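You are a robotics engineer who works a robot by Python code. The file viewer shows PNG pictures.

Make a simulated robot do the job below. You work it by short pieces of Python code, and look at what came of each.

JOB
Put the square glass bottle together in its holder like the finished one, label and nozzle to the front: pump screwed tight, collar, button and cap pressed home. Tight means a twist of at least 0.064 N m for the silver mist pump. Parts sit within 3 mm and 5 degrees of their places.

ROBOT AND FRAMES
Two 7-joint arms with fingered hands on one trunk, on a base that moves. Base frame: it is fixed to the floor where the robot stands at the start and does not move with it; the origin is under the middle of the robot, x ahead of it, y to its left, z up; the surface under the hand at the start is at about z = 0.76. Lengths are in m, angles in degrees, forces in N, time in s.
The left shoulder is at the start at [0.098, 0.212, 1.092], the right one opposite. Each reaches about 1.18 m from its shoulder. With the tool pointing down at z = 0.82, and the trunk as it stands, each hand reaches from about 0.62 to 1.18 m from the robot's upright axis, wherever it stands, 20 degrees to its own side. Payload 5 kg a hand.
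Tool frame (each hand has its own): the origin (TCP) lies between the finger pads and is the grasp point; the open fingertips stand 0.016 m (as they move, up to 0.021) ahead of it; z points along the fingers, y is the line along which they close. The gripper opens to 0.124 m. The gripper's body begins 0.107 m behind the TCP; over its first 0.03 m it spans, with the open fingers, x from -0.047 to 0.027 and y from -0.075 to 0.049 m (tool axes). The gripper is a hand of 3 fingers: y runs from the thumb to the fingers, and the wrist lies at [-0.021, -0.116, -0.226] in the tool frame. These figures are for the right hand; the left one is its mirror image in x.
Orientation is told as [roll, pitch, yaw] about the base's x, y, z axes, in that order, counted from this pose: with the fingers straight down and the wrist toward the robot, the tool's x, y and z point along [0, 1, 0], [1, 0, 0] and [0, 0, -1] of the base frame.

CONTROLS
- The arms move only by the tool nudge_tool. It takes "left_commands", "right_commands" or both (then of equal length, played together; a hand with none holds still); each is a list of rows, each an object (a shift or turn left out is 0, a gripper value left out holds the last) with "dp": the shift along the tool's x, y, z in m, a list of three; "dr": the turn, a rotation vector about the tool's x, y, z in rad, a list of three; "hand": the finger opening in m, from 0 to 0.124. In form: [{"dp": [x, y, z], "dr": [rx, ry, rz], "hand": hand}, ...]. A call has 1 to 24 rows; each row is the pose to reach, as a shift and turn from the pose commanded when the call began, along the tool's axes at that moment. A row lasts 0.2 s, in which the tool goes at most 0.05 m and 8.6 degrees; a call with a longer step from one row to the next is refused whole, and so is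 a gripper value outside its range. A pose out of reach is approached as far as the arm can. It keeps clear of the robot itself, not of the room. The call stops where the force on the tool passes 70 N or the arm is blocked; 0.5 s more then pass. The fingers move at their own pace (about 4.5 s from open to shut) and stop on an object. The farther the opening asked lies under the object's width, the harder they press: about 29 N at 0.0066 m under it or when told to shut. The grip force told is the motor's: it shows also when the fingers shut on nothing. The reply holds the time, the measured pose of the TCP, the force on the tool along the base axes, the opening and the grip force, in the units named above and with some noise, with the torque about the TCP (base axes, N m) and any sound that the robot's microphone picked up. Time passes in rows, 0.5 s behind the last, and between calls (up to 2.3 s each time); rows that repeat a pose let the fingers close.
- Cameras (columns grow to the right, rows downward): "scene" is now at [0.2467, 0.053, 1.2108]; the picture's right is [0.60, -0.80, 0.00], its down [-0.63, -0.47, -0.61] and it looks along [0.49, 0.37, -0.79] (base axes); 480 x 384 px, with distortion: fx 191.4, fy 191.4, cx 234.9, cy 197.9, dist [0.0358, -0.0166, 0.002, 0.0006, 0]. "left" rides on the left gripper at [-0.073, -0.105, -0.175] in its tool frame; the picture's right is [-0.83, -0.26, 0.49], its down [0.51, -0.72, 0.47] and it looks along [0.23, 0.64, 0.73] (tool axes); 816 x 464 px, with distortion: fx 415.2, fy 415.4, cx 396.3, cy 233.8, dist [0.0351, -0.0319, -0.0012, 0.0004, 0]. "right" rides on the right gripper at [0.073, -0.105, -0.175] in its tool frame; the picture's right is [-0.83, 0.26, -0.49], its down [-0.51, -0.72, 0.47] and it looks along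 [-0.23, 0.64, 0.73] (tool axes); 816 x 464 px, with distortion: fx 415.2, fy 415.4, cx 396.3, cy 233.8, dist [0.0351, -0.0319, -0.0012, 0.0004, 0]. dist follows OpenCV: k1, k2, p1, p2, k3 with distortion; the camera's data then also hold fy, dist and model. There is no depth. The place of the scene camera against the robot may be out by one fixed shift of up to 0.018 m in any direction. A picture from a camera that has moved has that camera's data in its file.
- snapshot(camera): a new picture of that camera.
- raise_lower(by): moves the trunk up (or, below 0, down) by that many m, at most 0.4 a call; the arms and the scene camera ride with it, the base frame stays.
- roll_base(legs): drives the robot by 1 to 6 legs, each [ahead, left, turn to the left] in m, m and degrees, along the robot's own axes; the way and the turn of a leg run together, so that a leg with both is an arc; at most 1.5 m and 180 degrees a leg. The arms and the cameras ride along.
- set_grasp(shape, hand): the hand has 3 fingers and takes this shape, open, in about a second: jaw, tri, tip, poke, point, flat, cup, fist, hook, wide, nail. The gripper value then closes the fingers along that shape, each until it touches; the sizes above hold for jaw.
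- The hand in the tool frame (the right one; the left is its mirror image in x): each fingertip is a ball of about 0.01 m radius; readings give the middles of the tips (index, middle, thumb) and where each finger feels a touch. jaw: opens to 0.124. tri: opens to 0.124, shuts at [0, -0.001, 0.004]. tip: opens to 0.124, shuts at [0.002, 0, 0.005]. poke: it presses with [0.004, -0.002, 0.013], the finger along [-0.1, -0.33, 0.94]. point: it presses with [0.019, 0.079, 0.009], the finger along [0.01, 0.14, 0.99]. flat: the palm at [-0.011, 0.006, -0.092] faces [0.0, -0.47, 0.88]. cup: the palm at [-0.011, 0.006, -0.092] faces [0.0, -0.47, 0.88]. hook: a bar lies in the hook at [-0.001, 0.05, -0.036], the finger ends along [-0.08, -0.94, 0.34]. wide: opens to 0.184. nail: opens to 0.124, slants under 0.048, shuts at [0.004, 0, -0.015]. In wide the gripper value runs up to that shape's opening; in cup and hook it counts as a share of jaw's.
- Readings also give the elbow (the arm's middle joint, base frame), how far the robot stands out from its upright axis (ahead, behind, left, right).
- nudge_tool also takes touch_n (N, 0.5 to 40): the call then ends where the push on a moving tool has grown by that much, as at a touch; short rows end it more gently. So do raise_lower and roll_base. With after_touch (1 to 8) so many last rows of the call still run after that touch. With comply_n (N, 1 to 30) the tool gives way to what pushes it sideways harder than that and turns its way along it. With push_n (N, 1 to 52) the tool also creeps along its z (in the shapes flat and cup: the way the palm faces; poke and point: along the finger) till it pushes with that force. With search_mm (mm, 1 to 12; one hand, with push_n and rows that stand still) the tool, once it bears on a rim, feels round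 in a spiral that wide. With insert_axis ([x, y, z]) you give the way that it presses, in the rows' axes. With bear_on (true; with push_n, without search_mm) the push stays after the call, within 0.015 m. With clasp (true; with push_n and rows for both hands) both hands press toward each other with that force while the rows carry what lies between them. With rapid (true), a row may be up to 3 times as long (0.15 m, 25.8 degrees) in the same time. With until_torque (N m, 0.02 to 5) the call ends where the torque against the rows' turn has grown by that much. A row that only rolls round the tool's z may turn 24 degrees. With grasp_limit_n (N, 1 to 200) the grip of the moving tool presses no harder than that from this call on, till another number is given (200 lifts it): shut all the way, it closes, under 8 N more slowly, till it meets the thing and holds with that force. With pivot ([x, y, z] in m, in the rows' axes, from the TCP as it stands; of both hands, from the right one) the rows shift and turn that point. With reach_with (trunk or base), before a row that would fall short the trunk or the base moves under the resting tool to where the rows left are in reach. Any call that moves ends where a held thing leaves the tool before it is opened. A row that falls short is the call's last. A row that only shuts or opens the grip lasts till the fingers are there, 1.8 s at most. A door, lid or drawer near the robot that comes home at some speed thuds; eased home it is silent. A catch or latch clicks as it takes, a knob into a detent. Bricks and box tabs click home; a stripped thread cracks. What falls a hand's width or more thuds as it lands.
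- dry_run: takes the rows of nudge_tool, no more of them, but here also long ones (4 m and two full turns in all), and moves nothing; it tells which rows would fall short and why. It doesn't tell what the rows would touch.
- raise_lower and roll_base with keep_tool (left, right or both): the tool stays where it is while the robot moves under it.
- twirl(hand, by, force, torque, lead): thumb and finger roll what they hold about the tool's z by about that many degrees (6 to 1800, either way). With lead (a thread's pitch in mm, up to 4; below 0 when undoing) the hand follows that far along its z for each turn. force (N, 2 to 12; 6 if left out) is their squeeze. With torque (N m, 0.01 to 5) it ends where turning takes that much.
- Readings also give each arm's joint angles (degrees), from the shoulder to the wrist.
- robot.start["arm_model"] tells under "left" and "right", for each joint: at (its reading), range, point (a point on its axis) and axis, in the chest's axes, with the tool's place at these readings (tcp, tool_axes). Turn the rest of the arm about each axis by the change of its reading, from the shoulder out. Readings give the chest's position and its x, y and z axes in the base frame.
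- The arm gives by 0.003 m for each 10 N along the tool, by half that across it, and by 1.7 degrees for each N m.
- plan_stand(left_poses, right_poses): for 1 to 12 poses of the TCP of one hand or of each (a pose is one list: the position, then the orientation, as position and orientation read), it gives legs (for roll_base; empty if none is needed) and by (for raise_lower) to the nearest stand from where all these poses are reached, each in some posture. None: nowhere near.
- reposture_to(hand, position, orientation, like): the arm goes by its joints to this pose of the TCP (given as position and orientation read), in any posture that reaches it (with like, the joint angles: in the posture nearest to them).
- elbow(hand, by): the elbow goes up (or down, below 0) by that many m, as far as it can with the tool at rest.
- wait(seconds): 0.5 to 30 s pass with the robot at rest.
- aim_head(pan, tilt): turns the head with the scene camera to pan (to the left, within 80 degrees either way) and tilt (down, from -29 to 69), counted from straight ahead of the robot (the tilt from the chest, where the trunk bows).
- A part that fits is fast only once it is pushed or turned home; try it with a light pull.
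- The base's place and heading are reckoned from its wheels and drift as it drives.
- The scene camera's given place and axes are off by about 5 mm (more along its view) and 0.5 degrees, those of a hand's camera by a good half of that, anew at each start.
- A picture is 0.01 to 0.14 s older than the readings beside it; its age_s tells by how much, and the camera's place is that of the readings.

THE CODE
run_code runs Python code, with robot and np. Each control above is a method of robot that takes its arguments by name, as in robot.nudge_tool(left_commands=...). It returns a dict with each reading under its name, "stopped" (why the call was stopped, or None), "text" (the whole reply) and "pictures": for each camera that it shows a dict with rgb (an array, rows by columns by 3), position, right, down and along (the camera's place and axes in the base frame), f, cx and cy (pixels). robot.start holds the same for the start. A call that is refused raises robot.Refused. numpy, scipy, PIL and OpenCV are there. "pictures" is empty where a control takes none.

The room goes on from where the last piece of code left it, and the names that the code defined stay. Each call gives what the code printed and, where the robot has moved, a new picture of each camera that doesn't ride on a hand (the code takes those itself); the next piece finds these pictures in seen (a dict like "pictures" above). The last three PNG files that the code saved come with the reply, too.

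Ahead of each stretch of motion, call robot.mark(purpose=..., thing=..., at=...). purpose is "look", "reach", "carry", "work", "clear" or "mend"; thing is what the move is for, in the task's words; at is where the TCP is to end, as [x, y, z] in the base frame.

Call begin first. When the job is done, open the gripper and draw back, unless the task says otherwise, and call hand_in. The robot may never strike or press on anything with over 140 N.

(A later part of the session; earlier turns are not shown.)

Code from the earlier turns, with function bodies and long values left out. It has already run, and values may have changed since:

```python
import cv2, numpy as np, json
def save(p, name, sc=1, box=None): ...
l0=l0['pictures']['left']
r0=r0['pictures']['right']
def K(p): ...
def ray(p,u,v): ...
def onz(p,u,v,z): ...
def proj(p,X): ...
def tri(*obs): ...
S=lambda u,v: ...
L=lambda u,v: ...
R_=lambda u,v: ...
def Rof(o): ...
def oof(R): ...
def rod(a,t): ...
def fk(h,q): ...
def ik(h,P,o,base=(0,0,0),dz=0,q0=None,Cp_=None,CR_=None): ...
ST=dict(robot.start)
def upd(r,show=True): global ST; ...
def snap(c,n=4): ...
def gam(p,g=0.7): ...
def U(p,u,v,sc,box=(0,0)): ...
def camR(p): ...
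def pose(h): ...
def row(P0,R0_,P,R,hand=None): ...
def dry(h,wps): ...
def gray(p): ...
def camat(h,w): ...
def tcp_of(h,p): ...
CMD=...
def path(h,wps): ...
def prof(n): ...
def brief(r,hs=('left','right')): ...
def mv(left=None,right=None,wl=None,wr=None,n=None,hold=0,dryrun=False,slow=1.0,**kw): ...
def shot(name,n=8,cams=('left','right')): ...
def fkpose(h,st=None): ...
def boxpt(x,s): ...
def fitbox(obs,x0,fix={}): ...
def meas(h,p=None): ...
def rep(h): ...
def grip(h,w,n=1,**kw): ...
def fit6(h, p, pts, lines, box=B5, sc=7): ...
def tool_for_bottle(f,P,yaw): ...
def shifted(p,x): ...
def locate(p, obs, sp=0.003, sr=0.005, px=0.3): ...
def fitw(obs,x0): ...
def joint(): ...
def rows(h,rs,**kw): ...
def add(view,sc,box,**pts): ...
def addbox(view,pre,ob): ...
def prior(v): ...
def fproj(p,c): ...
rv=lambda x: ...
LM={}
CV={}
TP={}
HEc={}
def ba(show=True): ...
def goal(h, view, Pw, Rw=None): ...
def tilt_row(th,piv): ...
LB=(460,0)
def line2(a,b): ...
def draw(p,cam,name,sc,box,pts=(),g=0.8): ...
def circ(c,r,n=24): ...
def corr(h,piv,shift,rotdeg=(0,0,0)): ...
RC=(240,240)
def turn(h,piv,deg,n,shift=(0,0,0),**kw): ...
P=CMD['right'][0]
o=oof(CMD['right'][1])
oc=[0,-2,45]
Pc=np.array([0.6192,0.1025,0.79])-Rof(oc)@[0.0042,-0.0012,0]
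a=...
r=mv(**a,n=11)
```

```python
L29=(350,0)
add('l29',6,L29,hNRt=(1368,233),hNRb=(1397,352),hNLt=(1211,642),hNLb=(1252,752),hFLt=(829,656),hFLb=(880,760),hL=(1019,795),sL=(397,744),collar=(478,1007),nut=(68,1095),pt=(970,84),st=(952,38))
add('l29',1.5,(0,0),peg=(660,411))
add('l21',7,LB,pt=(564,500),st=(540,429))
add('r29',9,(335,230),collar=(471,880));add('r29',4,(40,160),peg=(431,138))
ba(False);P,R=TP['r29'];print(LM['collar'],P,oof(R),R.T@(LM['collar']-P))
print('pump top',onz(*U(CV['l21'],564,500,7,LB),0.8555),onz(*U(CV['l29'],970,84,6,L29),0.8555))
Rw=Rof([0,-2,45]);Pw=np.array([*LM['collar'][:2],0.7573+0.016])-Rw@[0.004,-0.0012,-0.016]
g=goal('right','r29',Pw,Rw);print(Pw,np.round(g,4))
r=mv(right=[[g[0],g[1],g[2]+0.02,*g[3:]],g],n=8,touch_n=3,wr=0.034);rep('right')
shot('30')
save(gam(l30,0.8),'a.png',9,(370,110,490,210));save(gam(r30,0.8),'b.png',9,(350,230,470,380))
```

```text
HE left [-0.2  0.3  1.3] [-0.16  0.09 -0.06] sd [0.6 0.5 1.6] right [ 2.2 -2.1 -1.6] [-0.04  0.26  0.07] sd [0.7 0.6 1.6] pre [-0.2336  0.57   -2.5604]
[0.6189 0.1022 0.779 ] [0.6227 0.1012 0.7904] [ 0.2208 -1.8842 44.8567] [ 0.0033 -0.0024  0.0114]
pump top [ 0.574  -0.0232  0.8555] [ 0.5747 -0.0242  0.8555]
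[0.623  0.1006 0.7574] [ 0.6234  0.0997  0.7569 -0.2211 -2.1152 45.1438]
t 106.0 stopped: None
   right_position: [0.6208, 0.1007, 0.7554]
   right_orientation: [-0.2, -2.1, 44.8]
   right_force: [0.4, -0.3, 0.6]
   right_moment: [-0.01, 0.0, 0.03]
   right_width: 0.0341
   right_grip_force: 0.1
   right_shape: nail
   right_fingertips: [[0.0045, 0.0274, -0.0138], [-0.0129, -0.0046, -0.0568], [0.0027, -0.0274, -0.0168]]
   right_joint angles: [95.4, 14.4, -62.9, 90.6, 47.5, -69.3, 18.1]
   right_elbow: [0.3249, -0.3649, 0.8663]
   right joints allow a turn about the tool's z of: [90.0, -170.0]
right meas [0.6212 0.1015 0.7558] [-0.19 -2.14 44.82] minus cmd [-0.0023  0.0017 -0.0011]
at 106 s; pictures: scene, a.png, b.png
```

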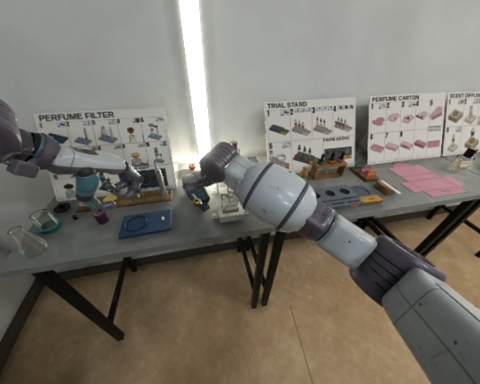

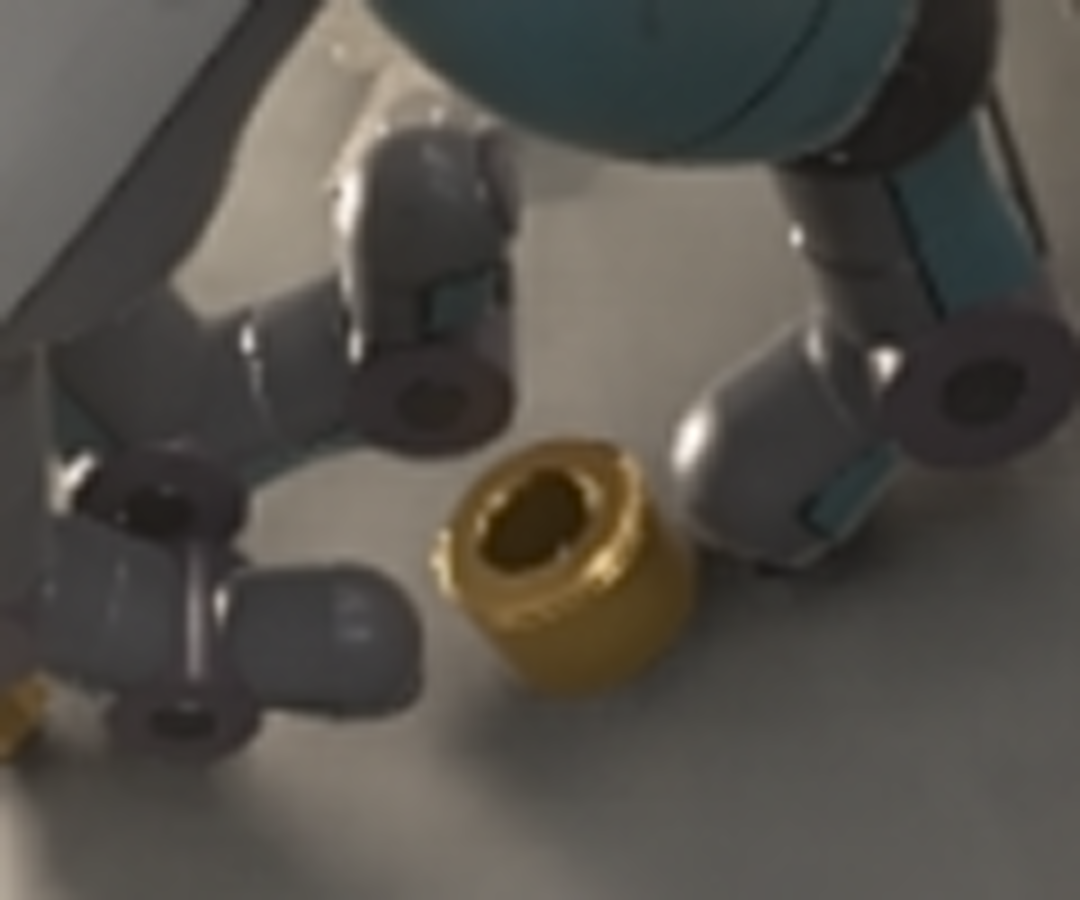

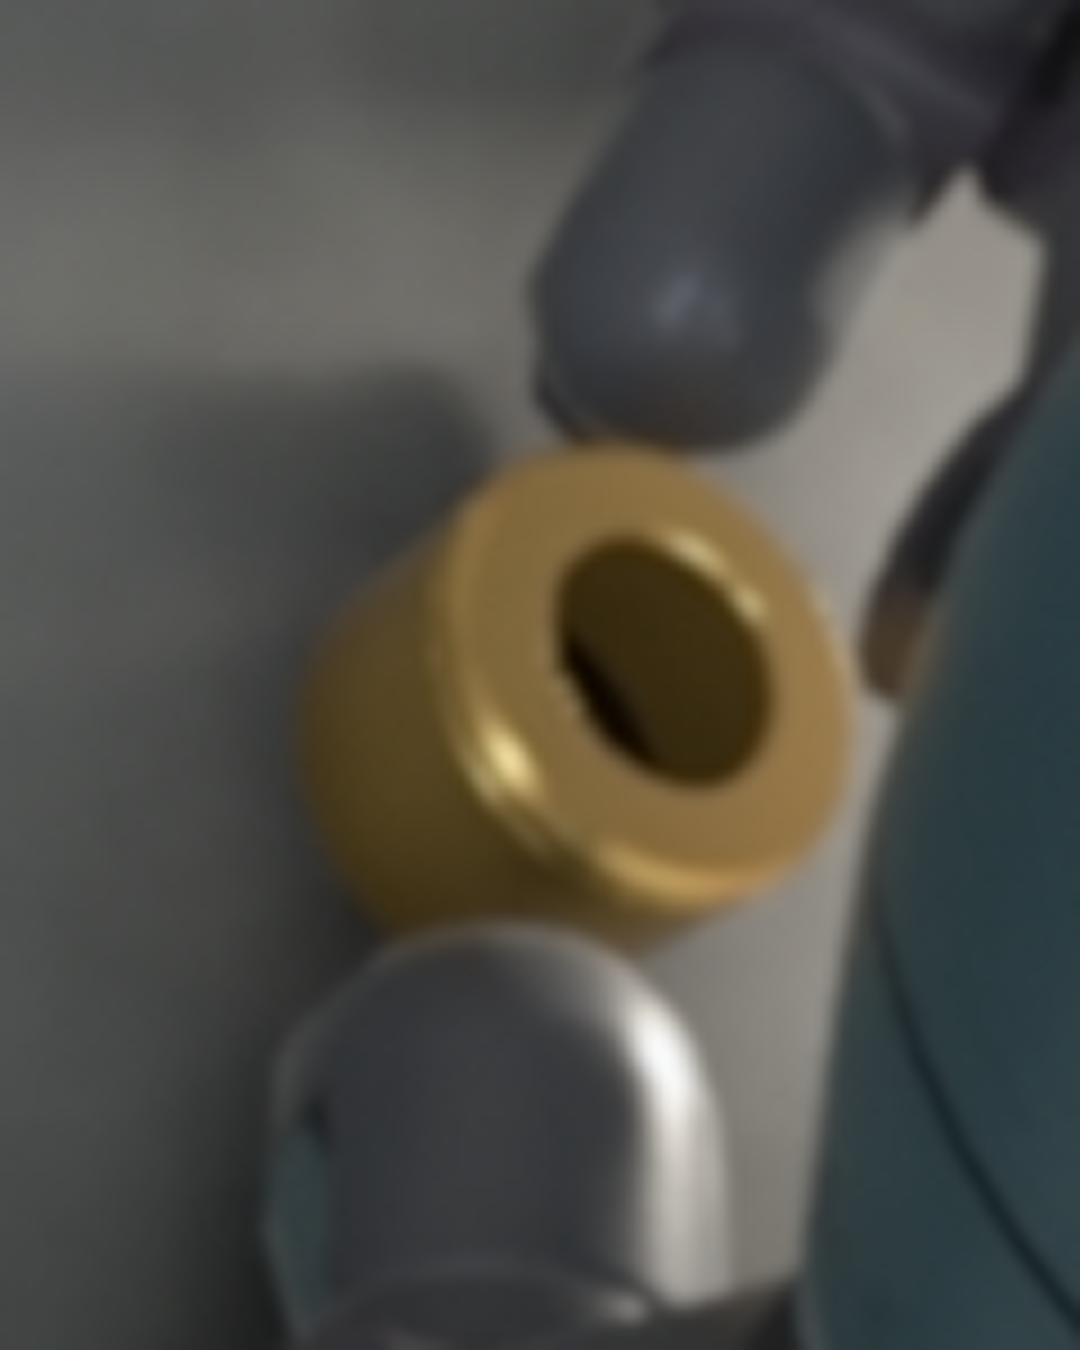

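```python
def toolcam(h):
    t,Rc=HEc[h];q={k:v for k,v in (l0 if h=='left' else r0).items()};q.update(position=t,right=Rc[:,0],down=Rc[:,1],along=Rc[:,2]);return q
tc=toolcam('right')
for z in (-0.022,-0.023,-0.024): print(onz(*U(tc,661,657,9,(350,230)),z))
print((proj(tc,np.array(ST['right_fingertips'])[[0,2]])+.5-[350,230])*9)
e=onz(*U(tc,661,657,9,(350,230)),-0.0228)
dx=float(e[0]-0.004)
rs=[{'dp':[dx,0,-0.0007]},{'dp':[dx,0,-0.0007],'hand':0.0},{'dp':[dx,0,-0.0007],'hand':0.0}] if abs(dx)>0.0006 else [{'hand':0.0}]*2
r=rows('right',rs,grasp_limit_n=7)
shot('31')
save(gam(l31,0.8),'a.png',9,(370,110,490,210));save(gam(r31,0.8),'b.png',9,(350,230,470,380))
```

```text
[ 0.0024 -0.0002 -0.022 ]
[ 0.0029 -0.0009 -0.023 ]
[ 0.0033 -0.0016 -0.024 ]
[[ 660.7733  302.6397]
 [ 479.0889 1149.0829]]
t 107.7 stopped: None
   right_position: [0.6224, 0.1001, 0.7583]
   right_orientation: [-0.2, -2.1, 44.8]
   right_force: [0.1, 0.2, 1.1]
   right_mean force: [-0.13, -0.15, 0.08]
   right_moment: [0.01, -0.02, 0.0]
   right_width: 0.0206
   right_grip_force: 6.8
   right_shape: nail
   right_fingertips: [[0.005, 0.0192, -0.0148], [-0.0127, -0.0052, -0.0655], [0.0027, -0.022, -0.0169]]
   right_touch: [[0.0034, 0.0111, -0.0159], -, [0.004, -0.0143, -0.0172]]
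   right_joint angles: [95.5, 14.4, -62.8, 90.5, 47.7, -69.3, 17.9]
   right_elbow: [0.3246, -0.3678, 0.8689]
   right joints allow a turn about the tool's z of: [90.0, -170.0]
right meas [0.6225 0.1    0.7577] [-0.18 -2.2  44.79] minus cmd [0. 0. 0.]
at 108 s; pictures: scene, a.png, b.png
```

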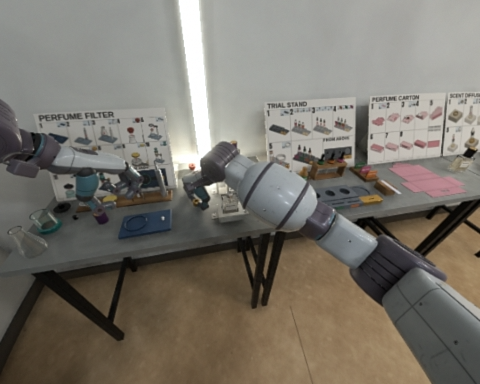

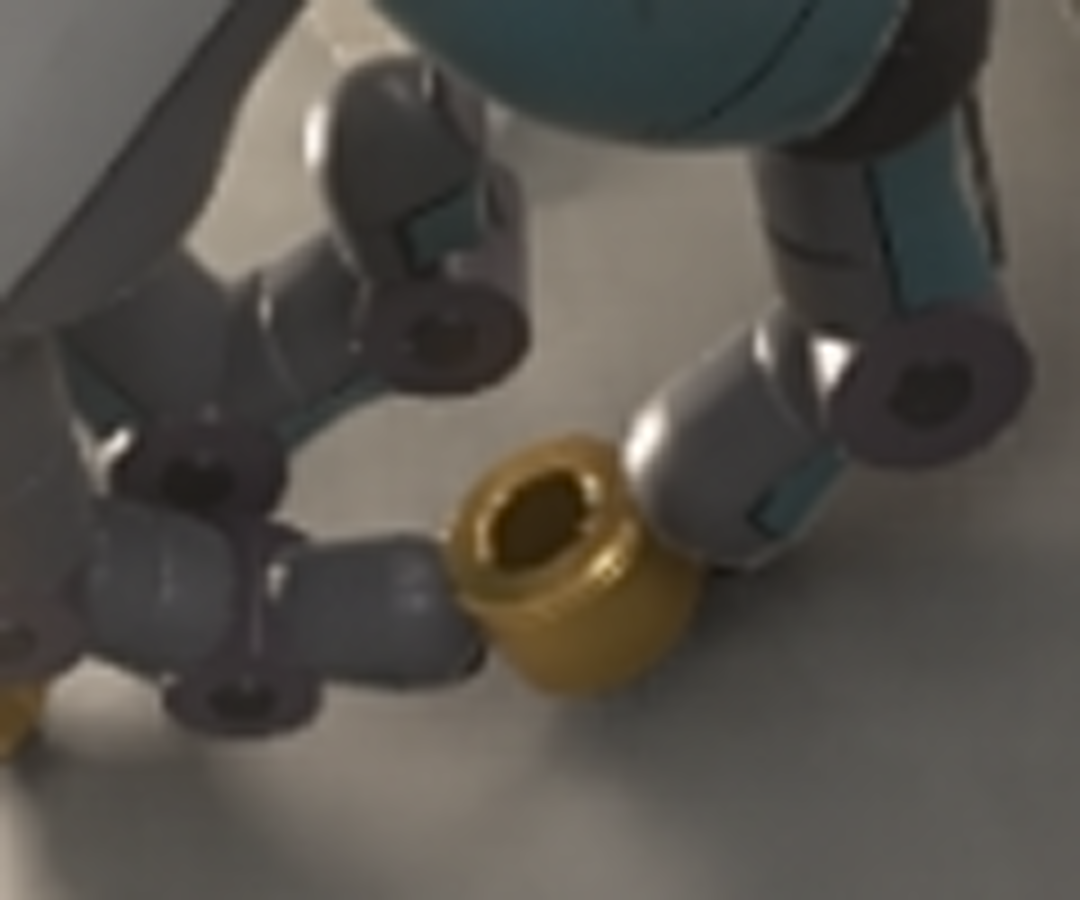

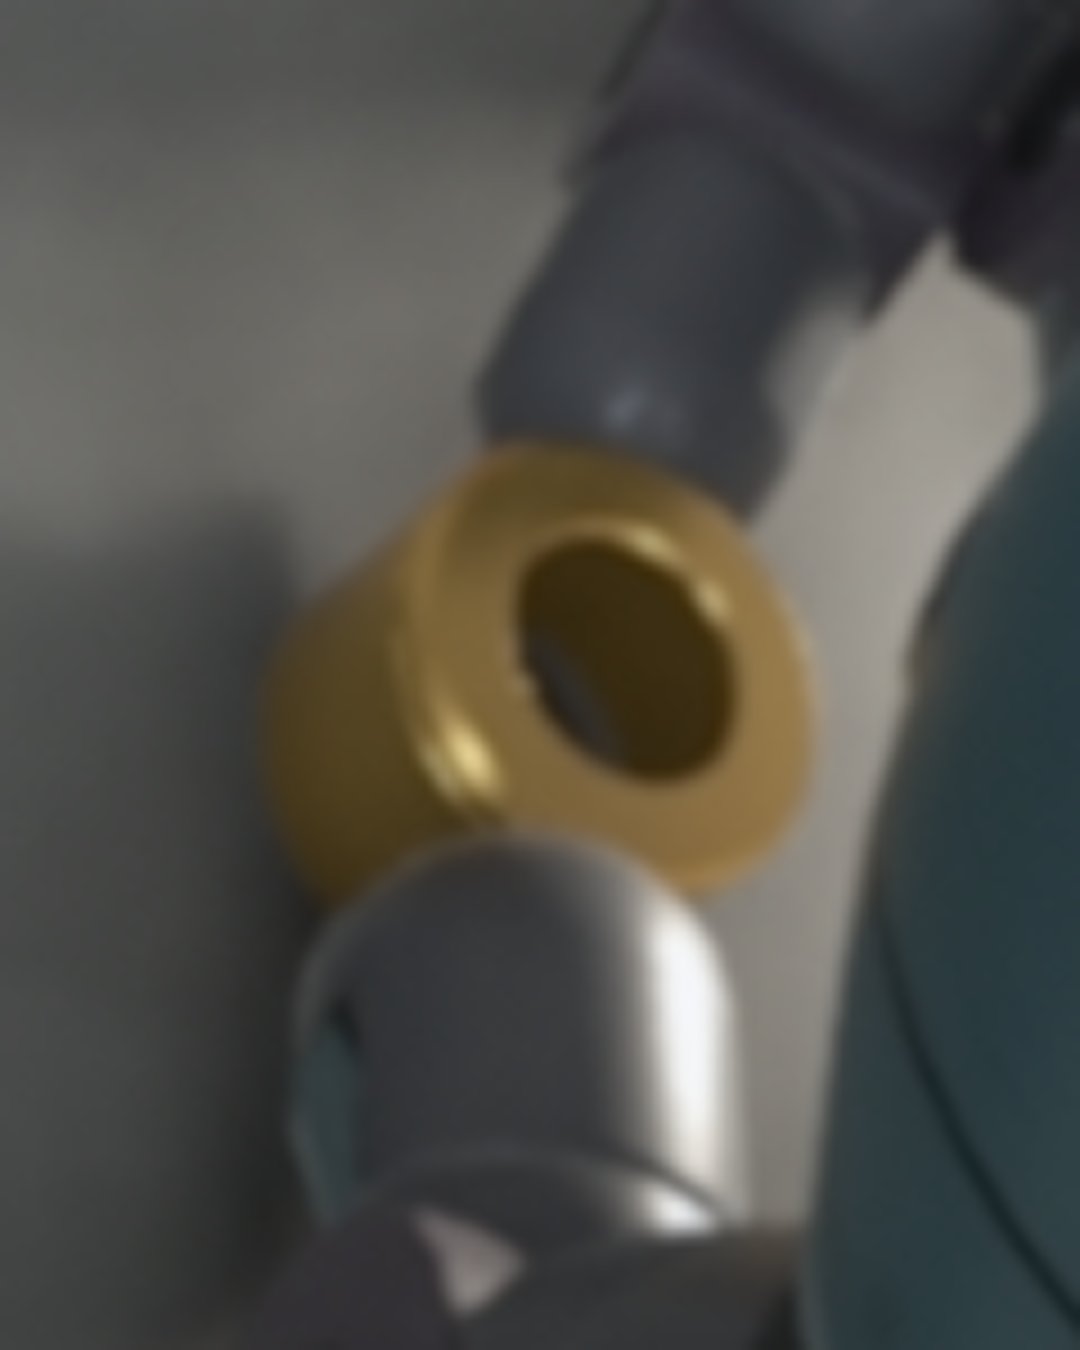

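```python
Rw=Rof([0,-2.1,45]);o=oof(Rw)
Pn=np.array([0.5740,-0.0232,0.858+0.016])-Rw@[0.0039,-0.0014,-0.016]
robot.mark(purpose='carry',thing='collar',at=[float(Pn[0]),float(Pn[1]),0.84])
P=CMD['right'][0]
r=mv(right=[P[0],P[1],P[2]+0.012,*oof(CMD['right'][1])],n=2) if False else None
f1,_=path('right',[[P[0],P[1],P[2]+0.04,*o],[0.612,0.07,0.865,*o],[Pn[0]+0.006,Pn[1]+0.02,0.88,*o],[Pn[0],Pn[1],0.876,*o],[*Pn,*o]])
v=np.array([0.2,0.4,0.7,1,1,1,1,1,1,1,0.9,0.7,0.5,0.35,0.2]);us=np.cumsum(v)/v.sum()
rs=[row(*CMD['right'],*f1(u)) for u in us];end=f1(1)
r=upd(robot.nudge_tool(right_commands=rs),False);brief(r,('right',));CMD['right']=end;rep('right')
shot('32')
save(gam(l32,0.8),'a.png',9,(450,0,600,140));save(gam(r32,0.8),'b.png',6,(240,240,470,464))
```

```text
t 111.2 stopped: None
   right_position: [0.5789, -0.0259, 0.8599]
   right_orientation: [0.2, -1.9, 44.7]
   right_force: [0.1, 0.1, -1.2]
   right_moment: [0.01, 0.02, 0.03]
   right_width: 0.0185
   right_grip_force: 7.0
   right_shape: nail
   right_fingertips: [[0.0043, 0.0194, -0.0138], [-0.0123, -0.0035, -0.0719], [0.0027, -0.022, -0.0169]]
   right_touch: [[0.0044, 0.0125, -0.0158], -, [0.0041, -0.0144, -0.017]]
   right_joint angles: [97.8, 28.2, -55.4, 106.2, 58.1, -77.9, 17.8]
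   right_elbow: [0.297, -0.4772, 0.905]
   right joints allow a turn about the tool's z of: [150.0, -190.0]
right meas [ 0.5789 -0.0262  0.8599] [ 0.17 -1.93 44.71] minus cmd [ 0.0007 -0.0016  0.0018]
at 111 s; pictures: scene, a.png, b.png
```

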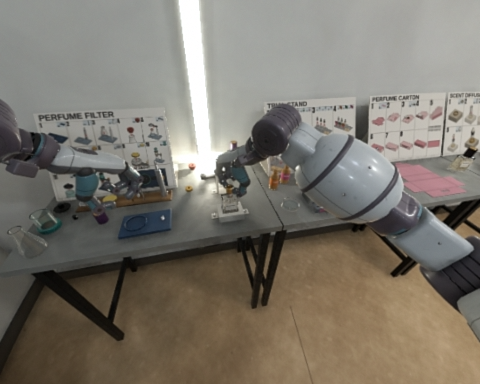

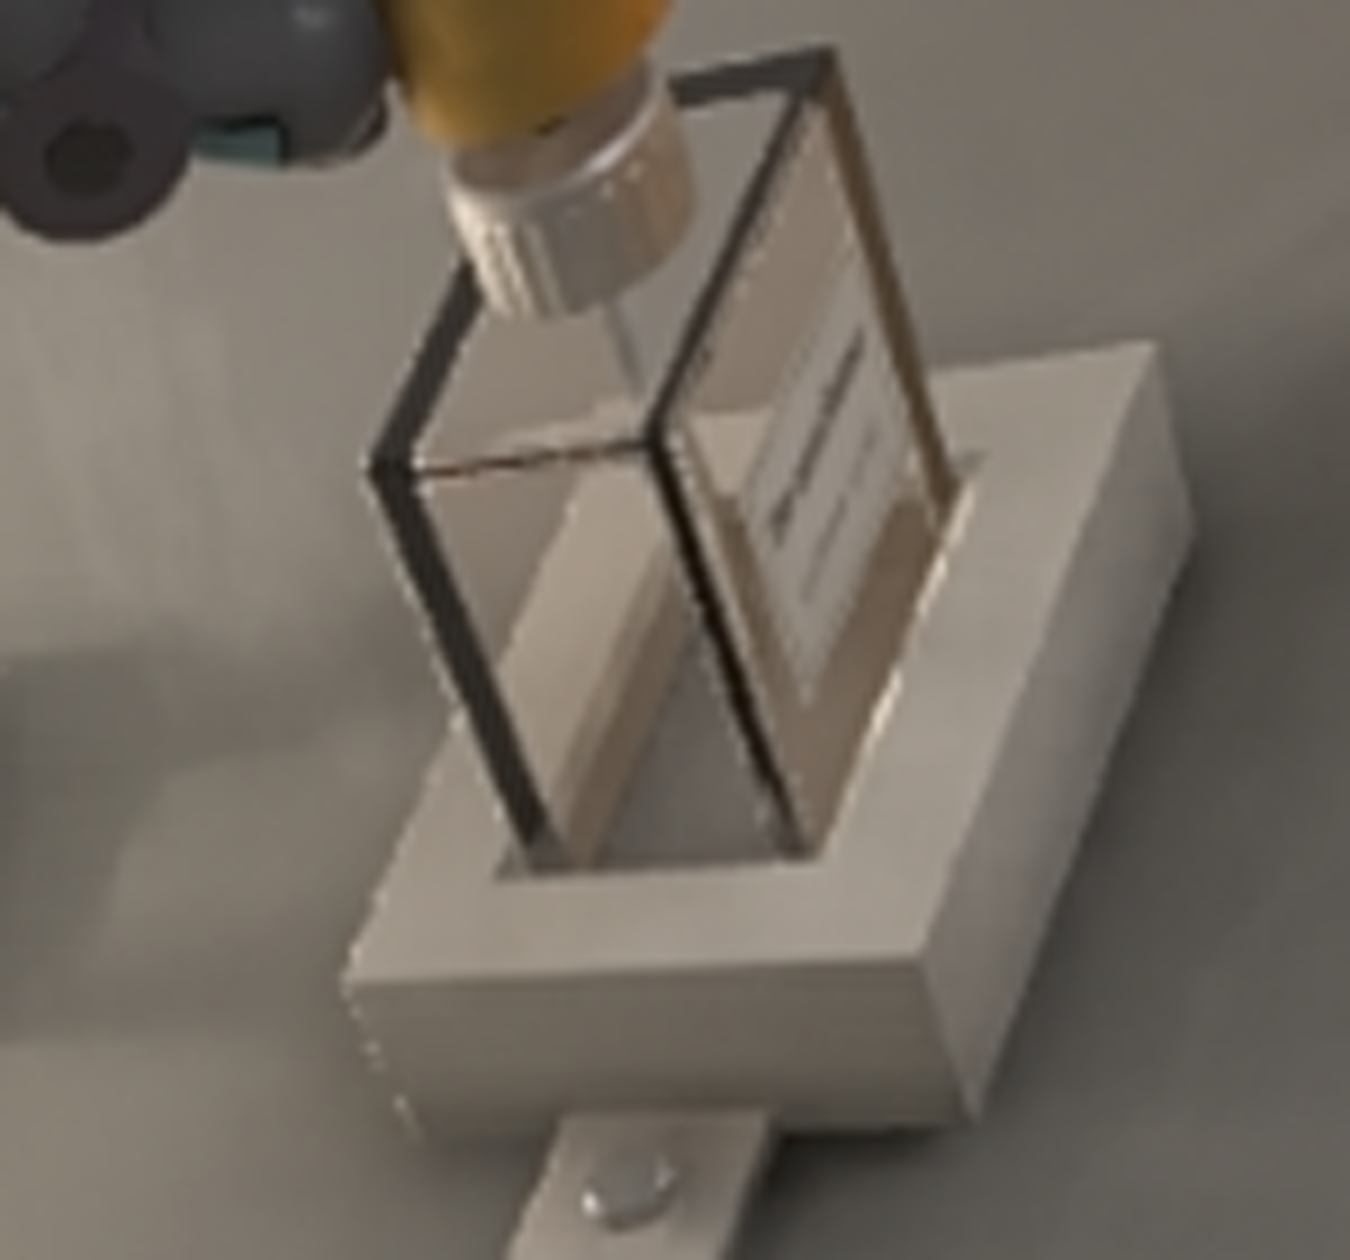

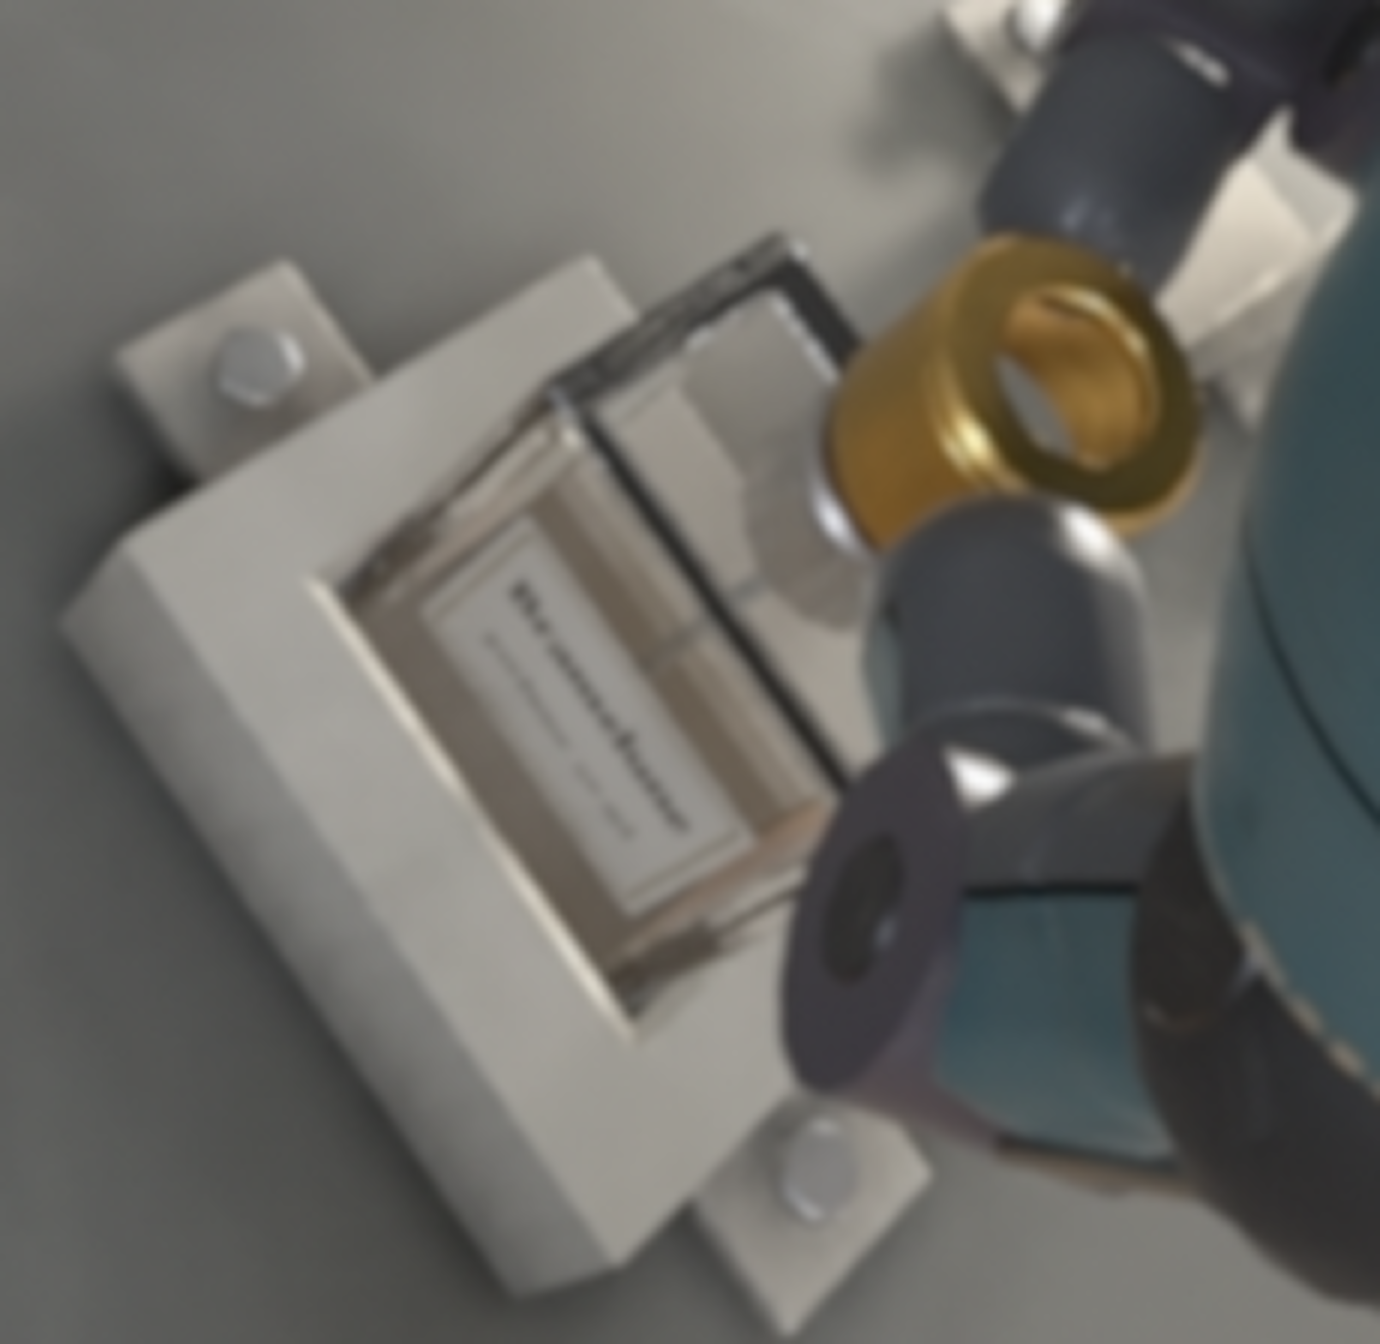

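```python
add('r32',6,RC,hL=(259,363),hFLt=(593,251),hNLt=(127,540),hNLb=(55,626),hR=(820,1168),hNRt=(620,1270),b2NLt=(545,386),b2FLt=(786,227))
L32=(450,0)
add('l32',9,L32,hNRt=(1156,340),hNRb=(1200,520),hNLt=(921,955),hNLb=(980,1122),hFLt=(340,982),hFLb=(416,1135),hL=(628,1184),b2NLt=(672,440),b2FLt=(361,472),b2NRt=(832,42))
add('l21',7,LB,b2NLt=(673,828),b2FLt=(356,823))
ba(False);P,R=TP['r32'];print(P,oof(R),LM['b2NLt'],LM['b2FLt'])
ct=onz(*U(CV['r32'],1076,378,6,RC),P[2]+0.0208);print('collar top',ct,R.T@(ct-P))
pt=onz(*U(CV['l21'],564,500,7,LB),0.8555);print('pump',pt)
ov=[(circ(pt,0.0102),(255,0,0)),(circ(pt-[0,0,0.0138],0.0102),(255,0,0)),(circ(ct,0.0122),(0,0,255)),(circ(ct-[0,0,0.0182],0.0122),(0,255,0))]
draw(l32,CV['l32'],'a.png',16,(480,0,550,60),ov);draw(r32,CV['r32'],'c.png',11,(345,265,455,365),ov)
```

```text
HE left [-0.2  0.3  1.2] [-0.18  0.1  -0.05] sd [0.6 0.5 1.6] right [ 2.2 -2.3 -1.6] [-0.05  0.26  0.06] sd [0.7 0.6 1.6] pre [-0.1703  0.561  -2.6027]
[ 0.578  -0.0262  0.8593] [ 0.1483 -1.9463 44.7287] [ 0.5525 -0.0023  0.8401] [0.5826 0.0058 0.8411]
collar top [ 0.5743 -0.0244  0.8801] [ 0.0039 -0.0007 -0.0208]
pump [ 0.5741 -0.0233  0.8555]
at 111 s; pictures: a.png, c.png
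```

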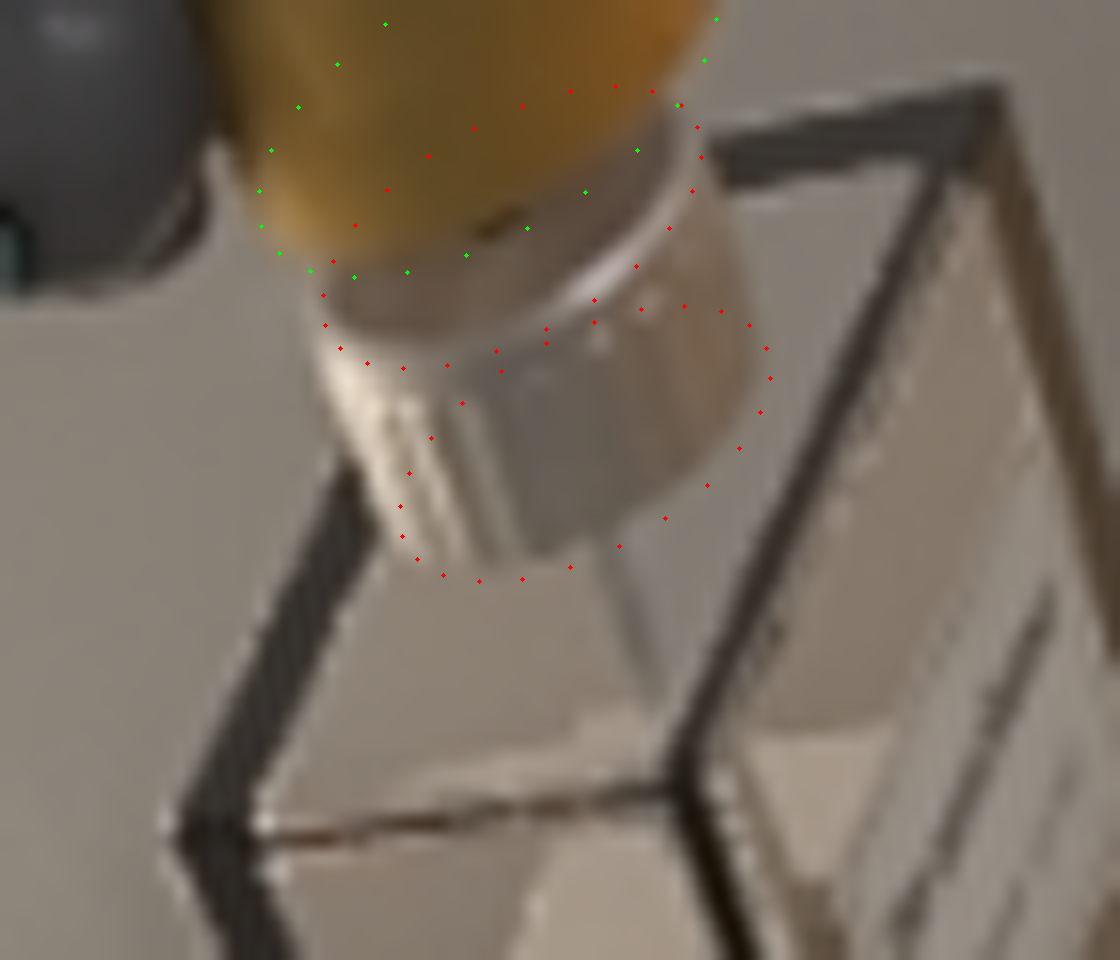

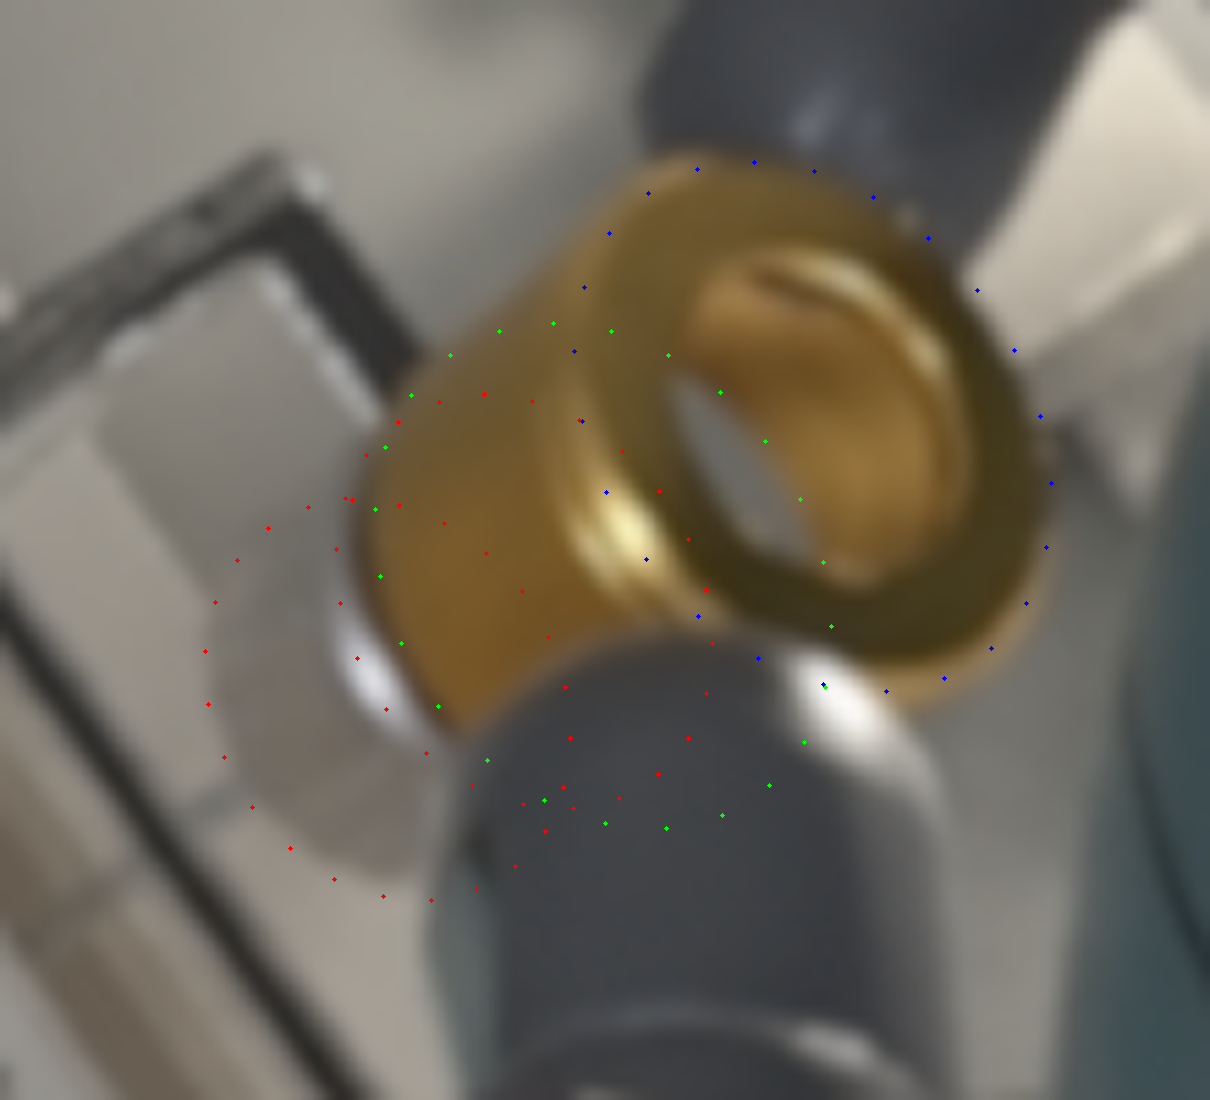

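```python
P=CMD['right'][0];o=oof(CMD['right'][1]);e=np.array([-0.0002,0.0012])
r=mv(right=[[P[0]+e[0],P[1]+e[1],P[2]-0.002,*o],[P[0]+e[0],P[1]+e[1],0.8365,*o]],n=10,touch_n=2.5);rep('right')
shot('33')
save(gam(l33,0.8),'a.png',9,(450,0,600,140));save(gam(r33,0.8),'b.png',6,(240,240,470,464))
```

```text
t 114.0 stopped: stopped in row 10 (right hand): the force on the tool changed by as much as was asked; the commanded pose now lies on the row's line, as far along as the tool got
   right_position: [0.5776, -0.024, 0.8388]
   right_orientation: [0.2, -2.0, 44.7]
   right_force: [1.3, -0.6, 1.3]
   right_moment: [0.02, 0.06, 0.01]
   right_width: 0.0185
   right_grip_force: 7.4
   right_shape: nail
   right_fingertips: [[0.0043, 0.0194, -0.0138], [-0.0123, -0.0035, -0.0719], [0.0027, -0.022, -0.0169]]
   right_touch: [[0.0044, 0.0111, -0.0154], -, [0.0038, -0.0137, -0.0167]]
   right_joint angles: [96.2, 28.2, -56.0, 106.0, 56.7, -76.5, 17.5]
   right_elbow: [0.2966, -0.4768, 0.8947]
   right joints allow a turn about the tool's z of: [150.0, -190.0]
   stopped in row 10 (right hand): the force on the tool changed by as much as was asked; the commanded pose now lies on the row's line, as far along as the tool got
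right meas [ 0.5775 -0.0236  0.8388] [ 0.24 -1.95 44.8 ] minus cmd [-0.0001  0.0004 -0.    ]
at 114 s; pictures: scene, a.png, b.png
```

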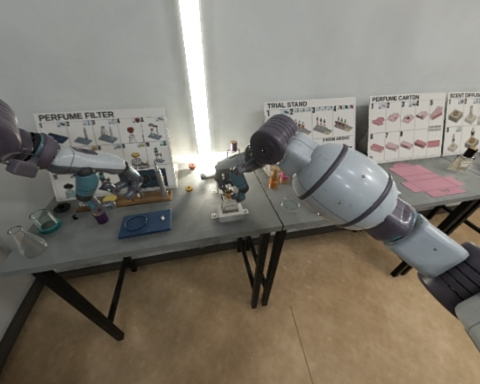

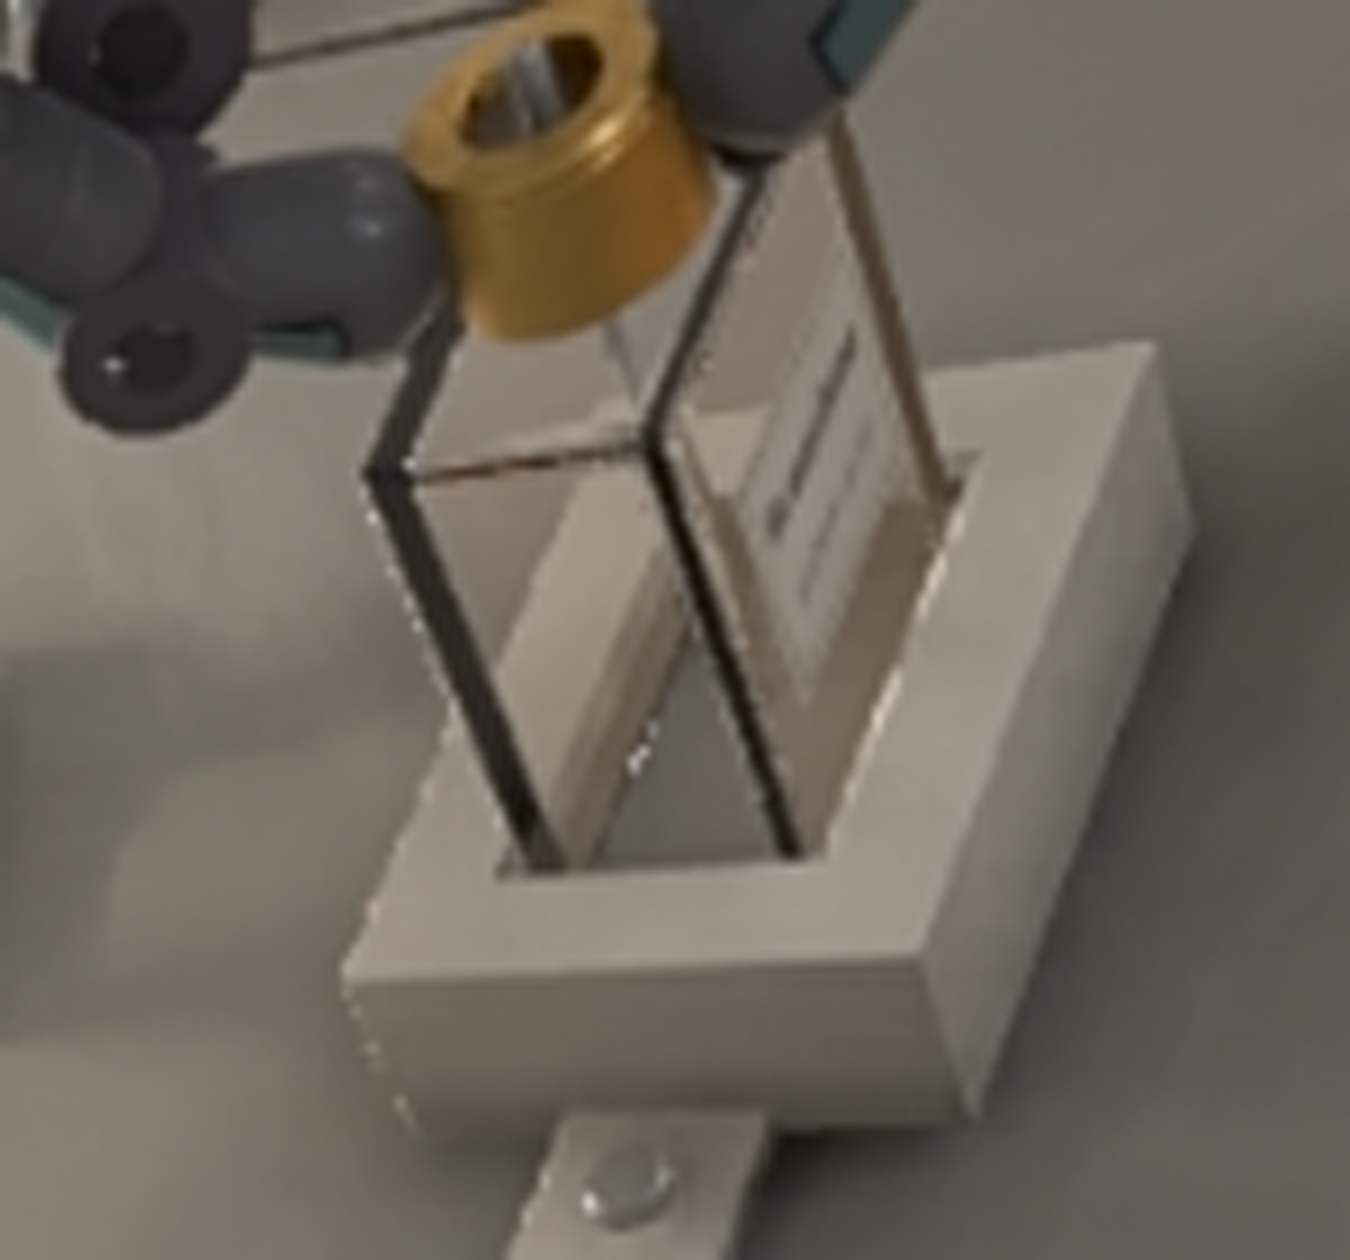

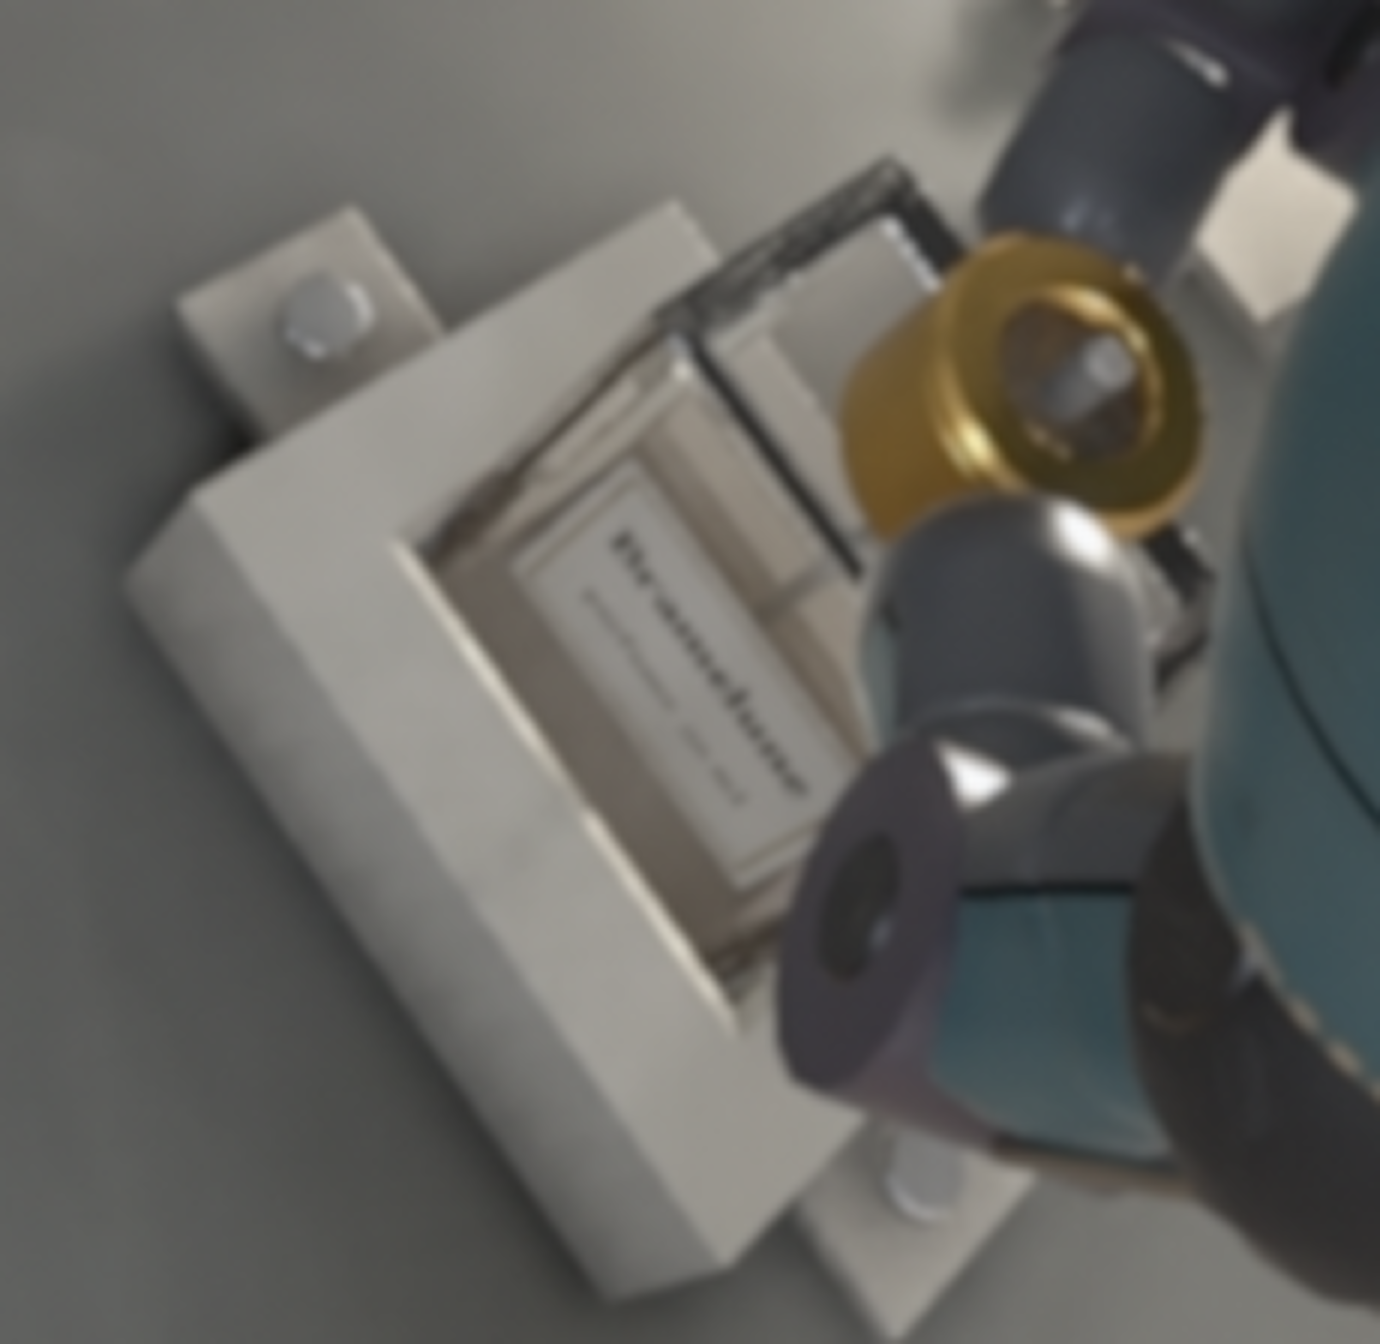

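```python
robot.mark(purpose='work',thing='collar',at=[0.576,-0.026,0.836])
r=turn('right',[0.004,-0.0013,-0.016],-29.5,5,shift=(-0.0003,0,0),grasp_limit_n=24)
shot('34')
r=rows('right',[{'dp':[0,0,0]}]*8,push_n=18)
shot('35')
save(gam(l34,0.8),'c.png',9,(450,0,600,140));save(gam(l35,0.8),'a.png',9,(450,0,600,140));save(gam(r35,0.8),'b.png',6,(240,240,470,464))
```

```text
t 115.5 stopped: None
   right_position: [0.5765, -0.0264, 0.8387]
   right_orientation: [0.3, -2.3, 15.2]
   right_force: [1.0, 0.0, 1.8]
   right_moment: [0.0, 0.0, 0.01]
   right_width: 0.0173
   right_grip_force: 23.8
   right_shape: nail
   right_fingertips: [[0.0048, 0.0181, -0.0139], [-0.0123, -0.0035, -0.0719], [0.0032, -0.0213, -0.0168]]
   right_touch: [[0.0041, 0.012, -0.0136], -, [0.0044, -0.0138, -0.0146]]
   right_joint angles: [95.0, 24.8, -57.2, 110.9, 37.0, -90.7, 48.2]
   right_elbow: [0.3011, -0.4503, 0.8775]
   right joints allow a turn about the tool's z of: [120.0, -220.0]
right meas [ 0.5764 -0.0266  0.8386] [ 0.25 -2.29 15.22] minus cmd [0. 0. 0.]
t 117.4 stopped: None
   right_position: [0.5766, -0.0274, 0.8354]
   right_orientation: [0.4, -2.5, 15.4]
   right_force: [2.0, -1.3, 18.9]
   right_mean force: [-0.84, -2.43, 13.95]
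   right_moment: [0.06, 0.03, 0.0]
   right_width: 0.0193
   right_grip_force: 23.7
   right_shape: nail
   right_fingertips: [[0.005, 0.0174, -0.0138], [-0.0123, -0.0035, -0.0719], [0.0032, -0.0213, -0.0168]]
   right_touch: [[0.0041, 0.0107, -0.0107], -, [0.0036, -0.0141, -0.013]]
   right_joint angles: [94.5, 24.9, -57.0, 110.8, 36.7, -90.0, 48.0]
   right_elbow: [0.2987, -0.4517, 0.8785]
   right joints allow a turn about the tool's z of: [120.0, -220.0]
   heard: snap
right meas [ 0.5766 -0.0266  0.8352] [ 0.44 -2.54 15.39] minus cmd [0. 0. 0.]
at 117 s; pictures: scene, c.png, a.png, b.png
```

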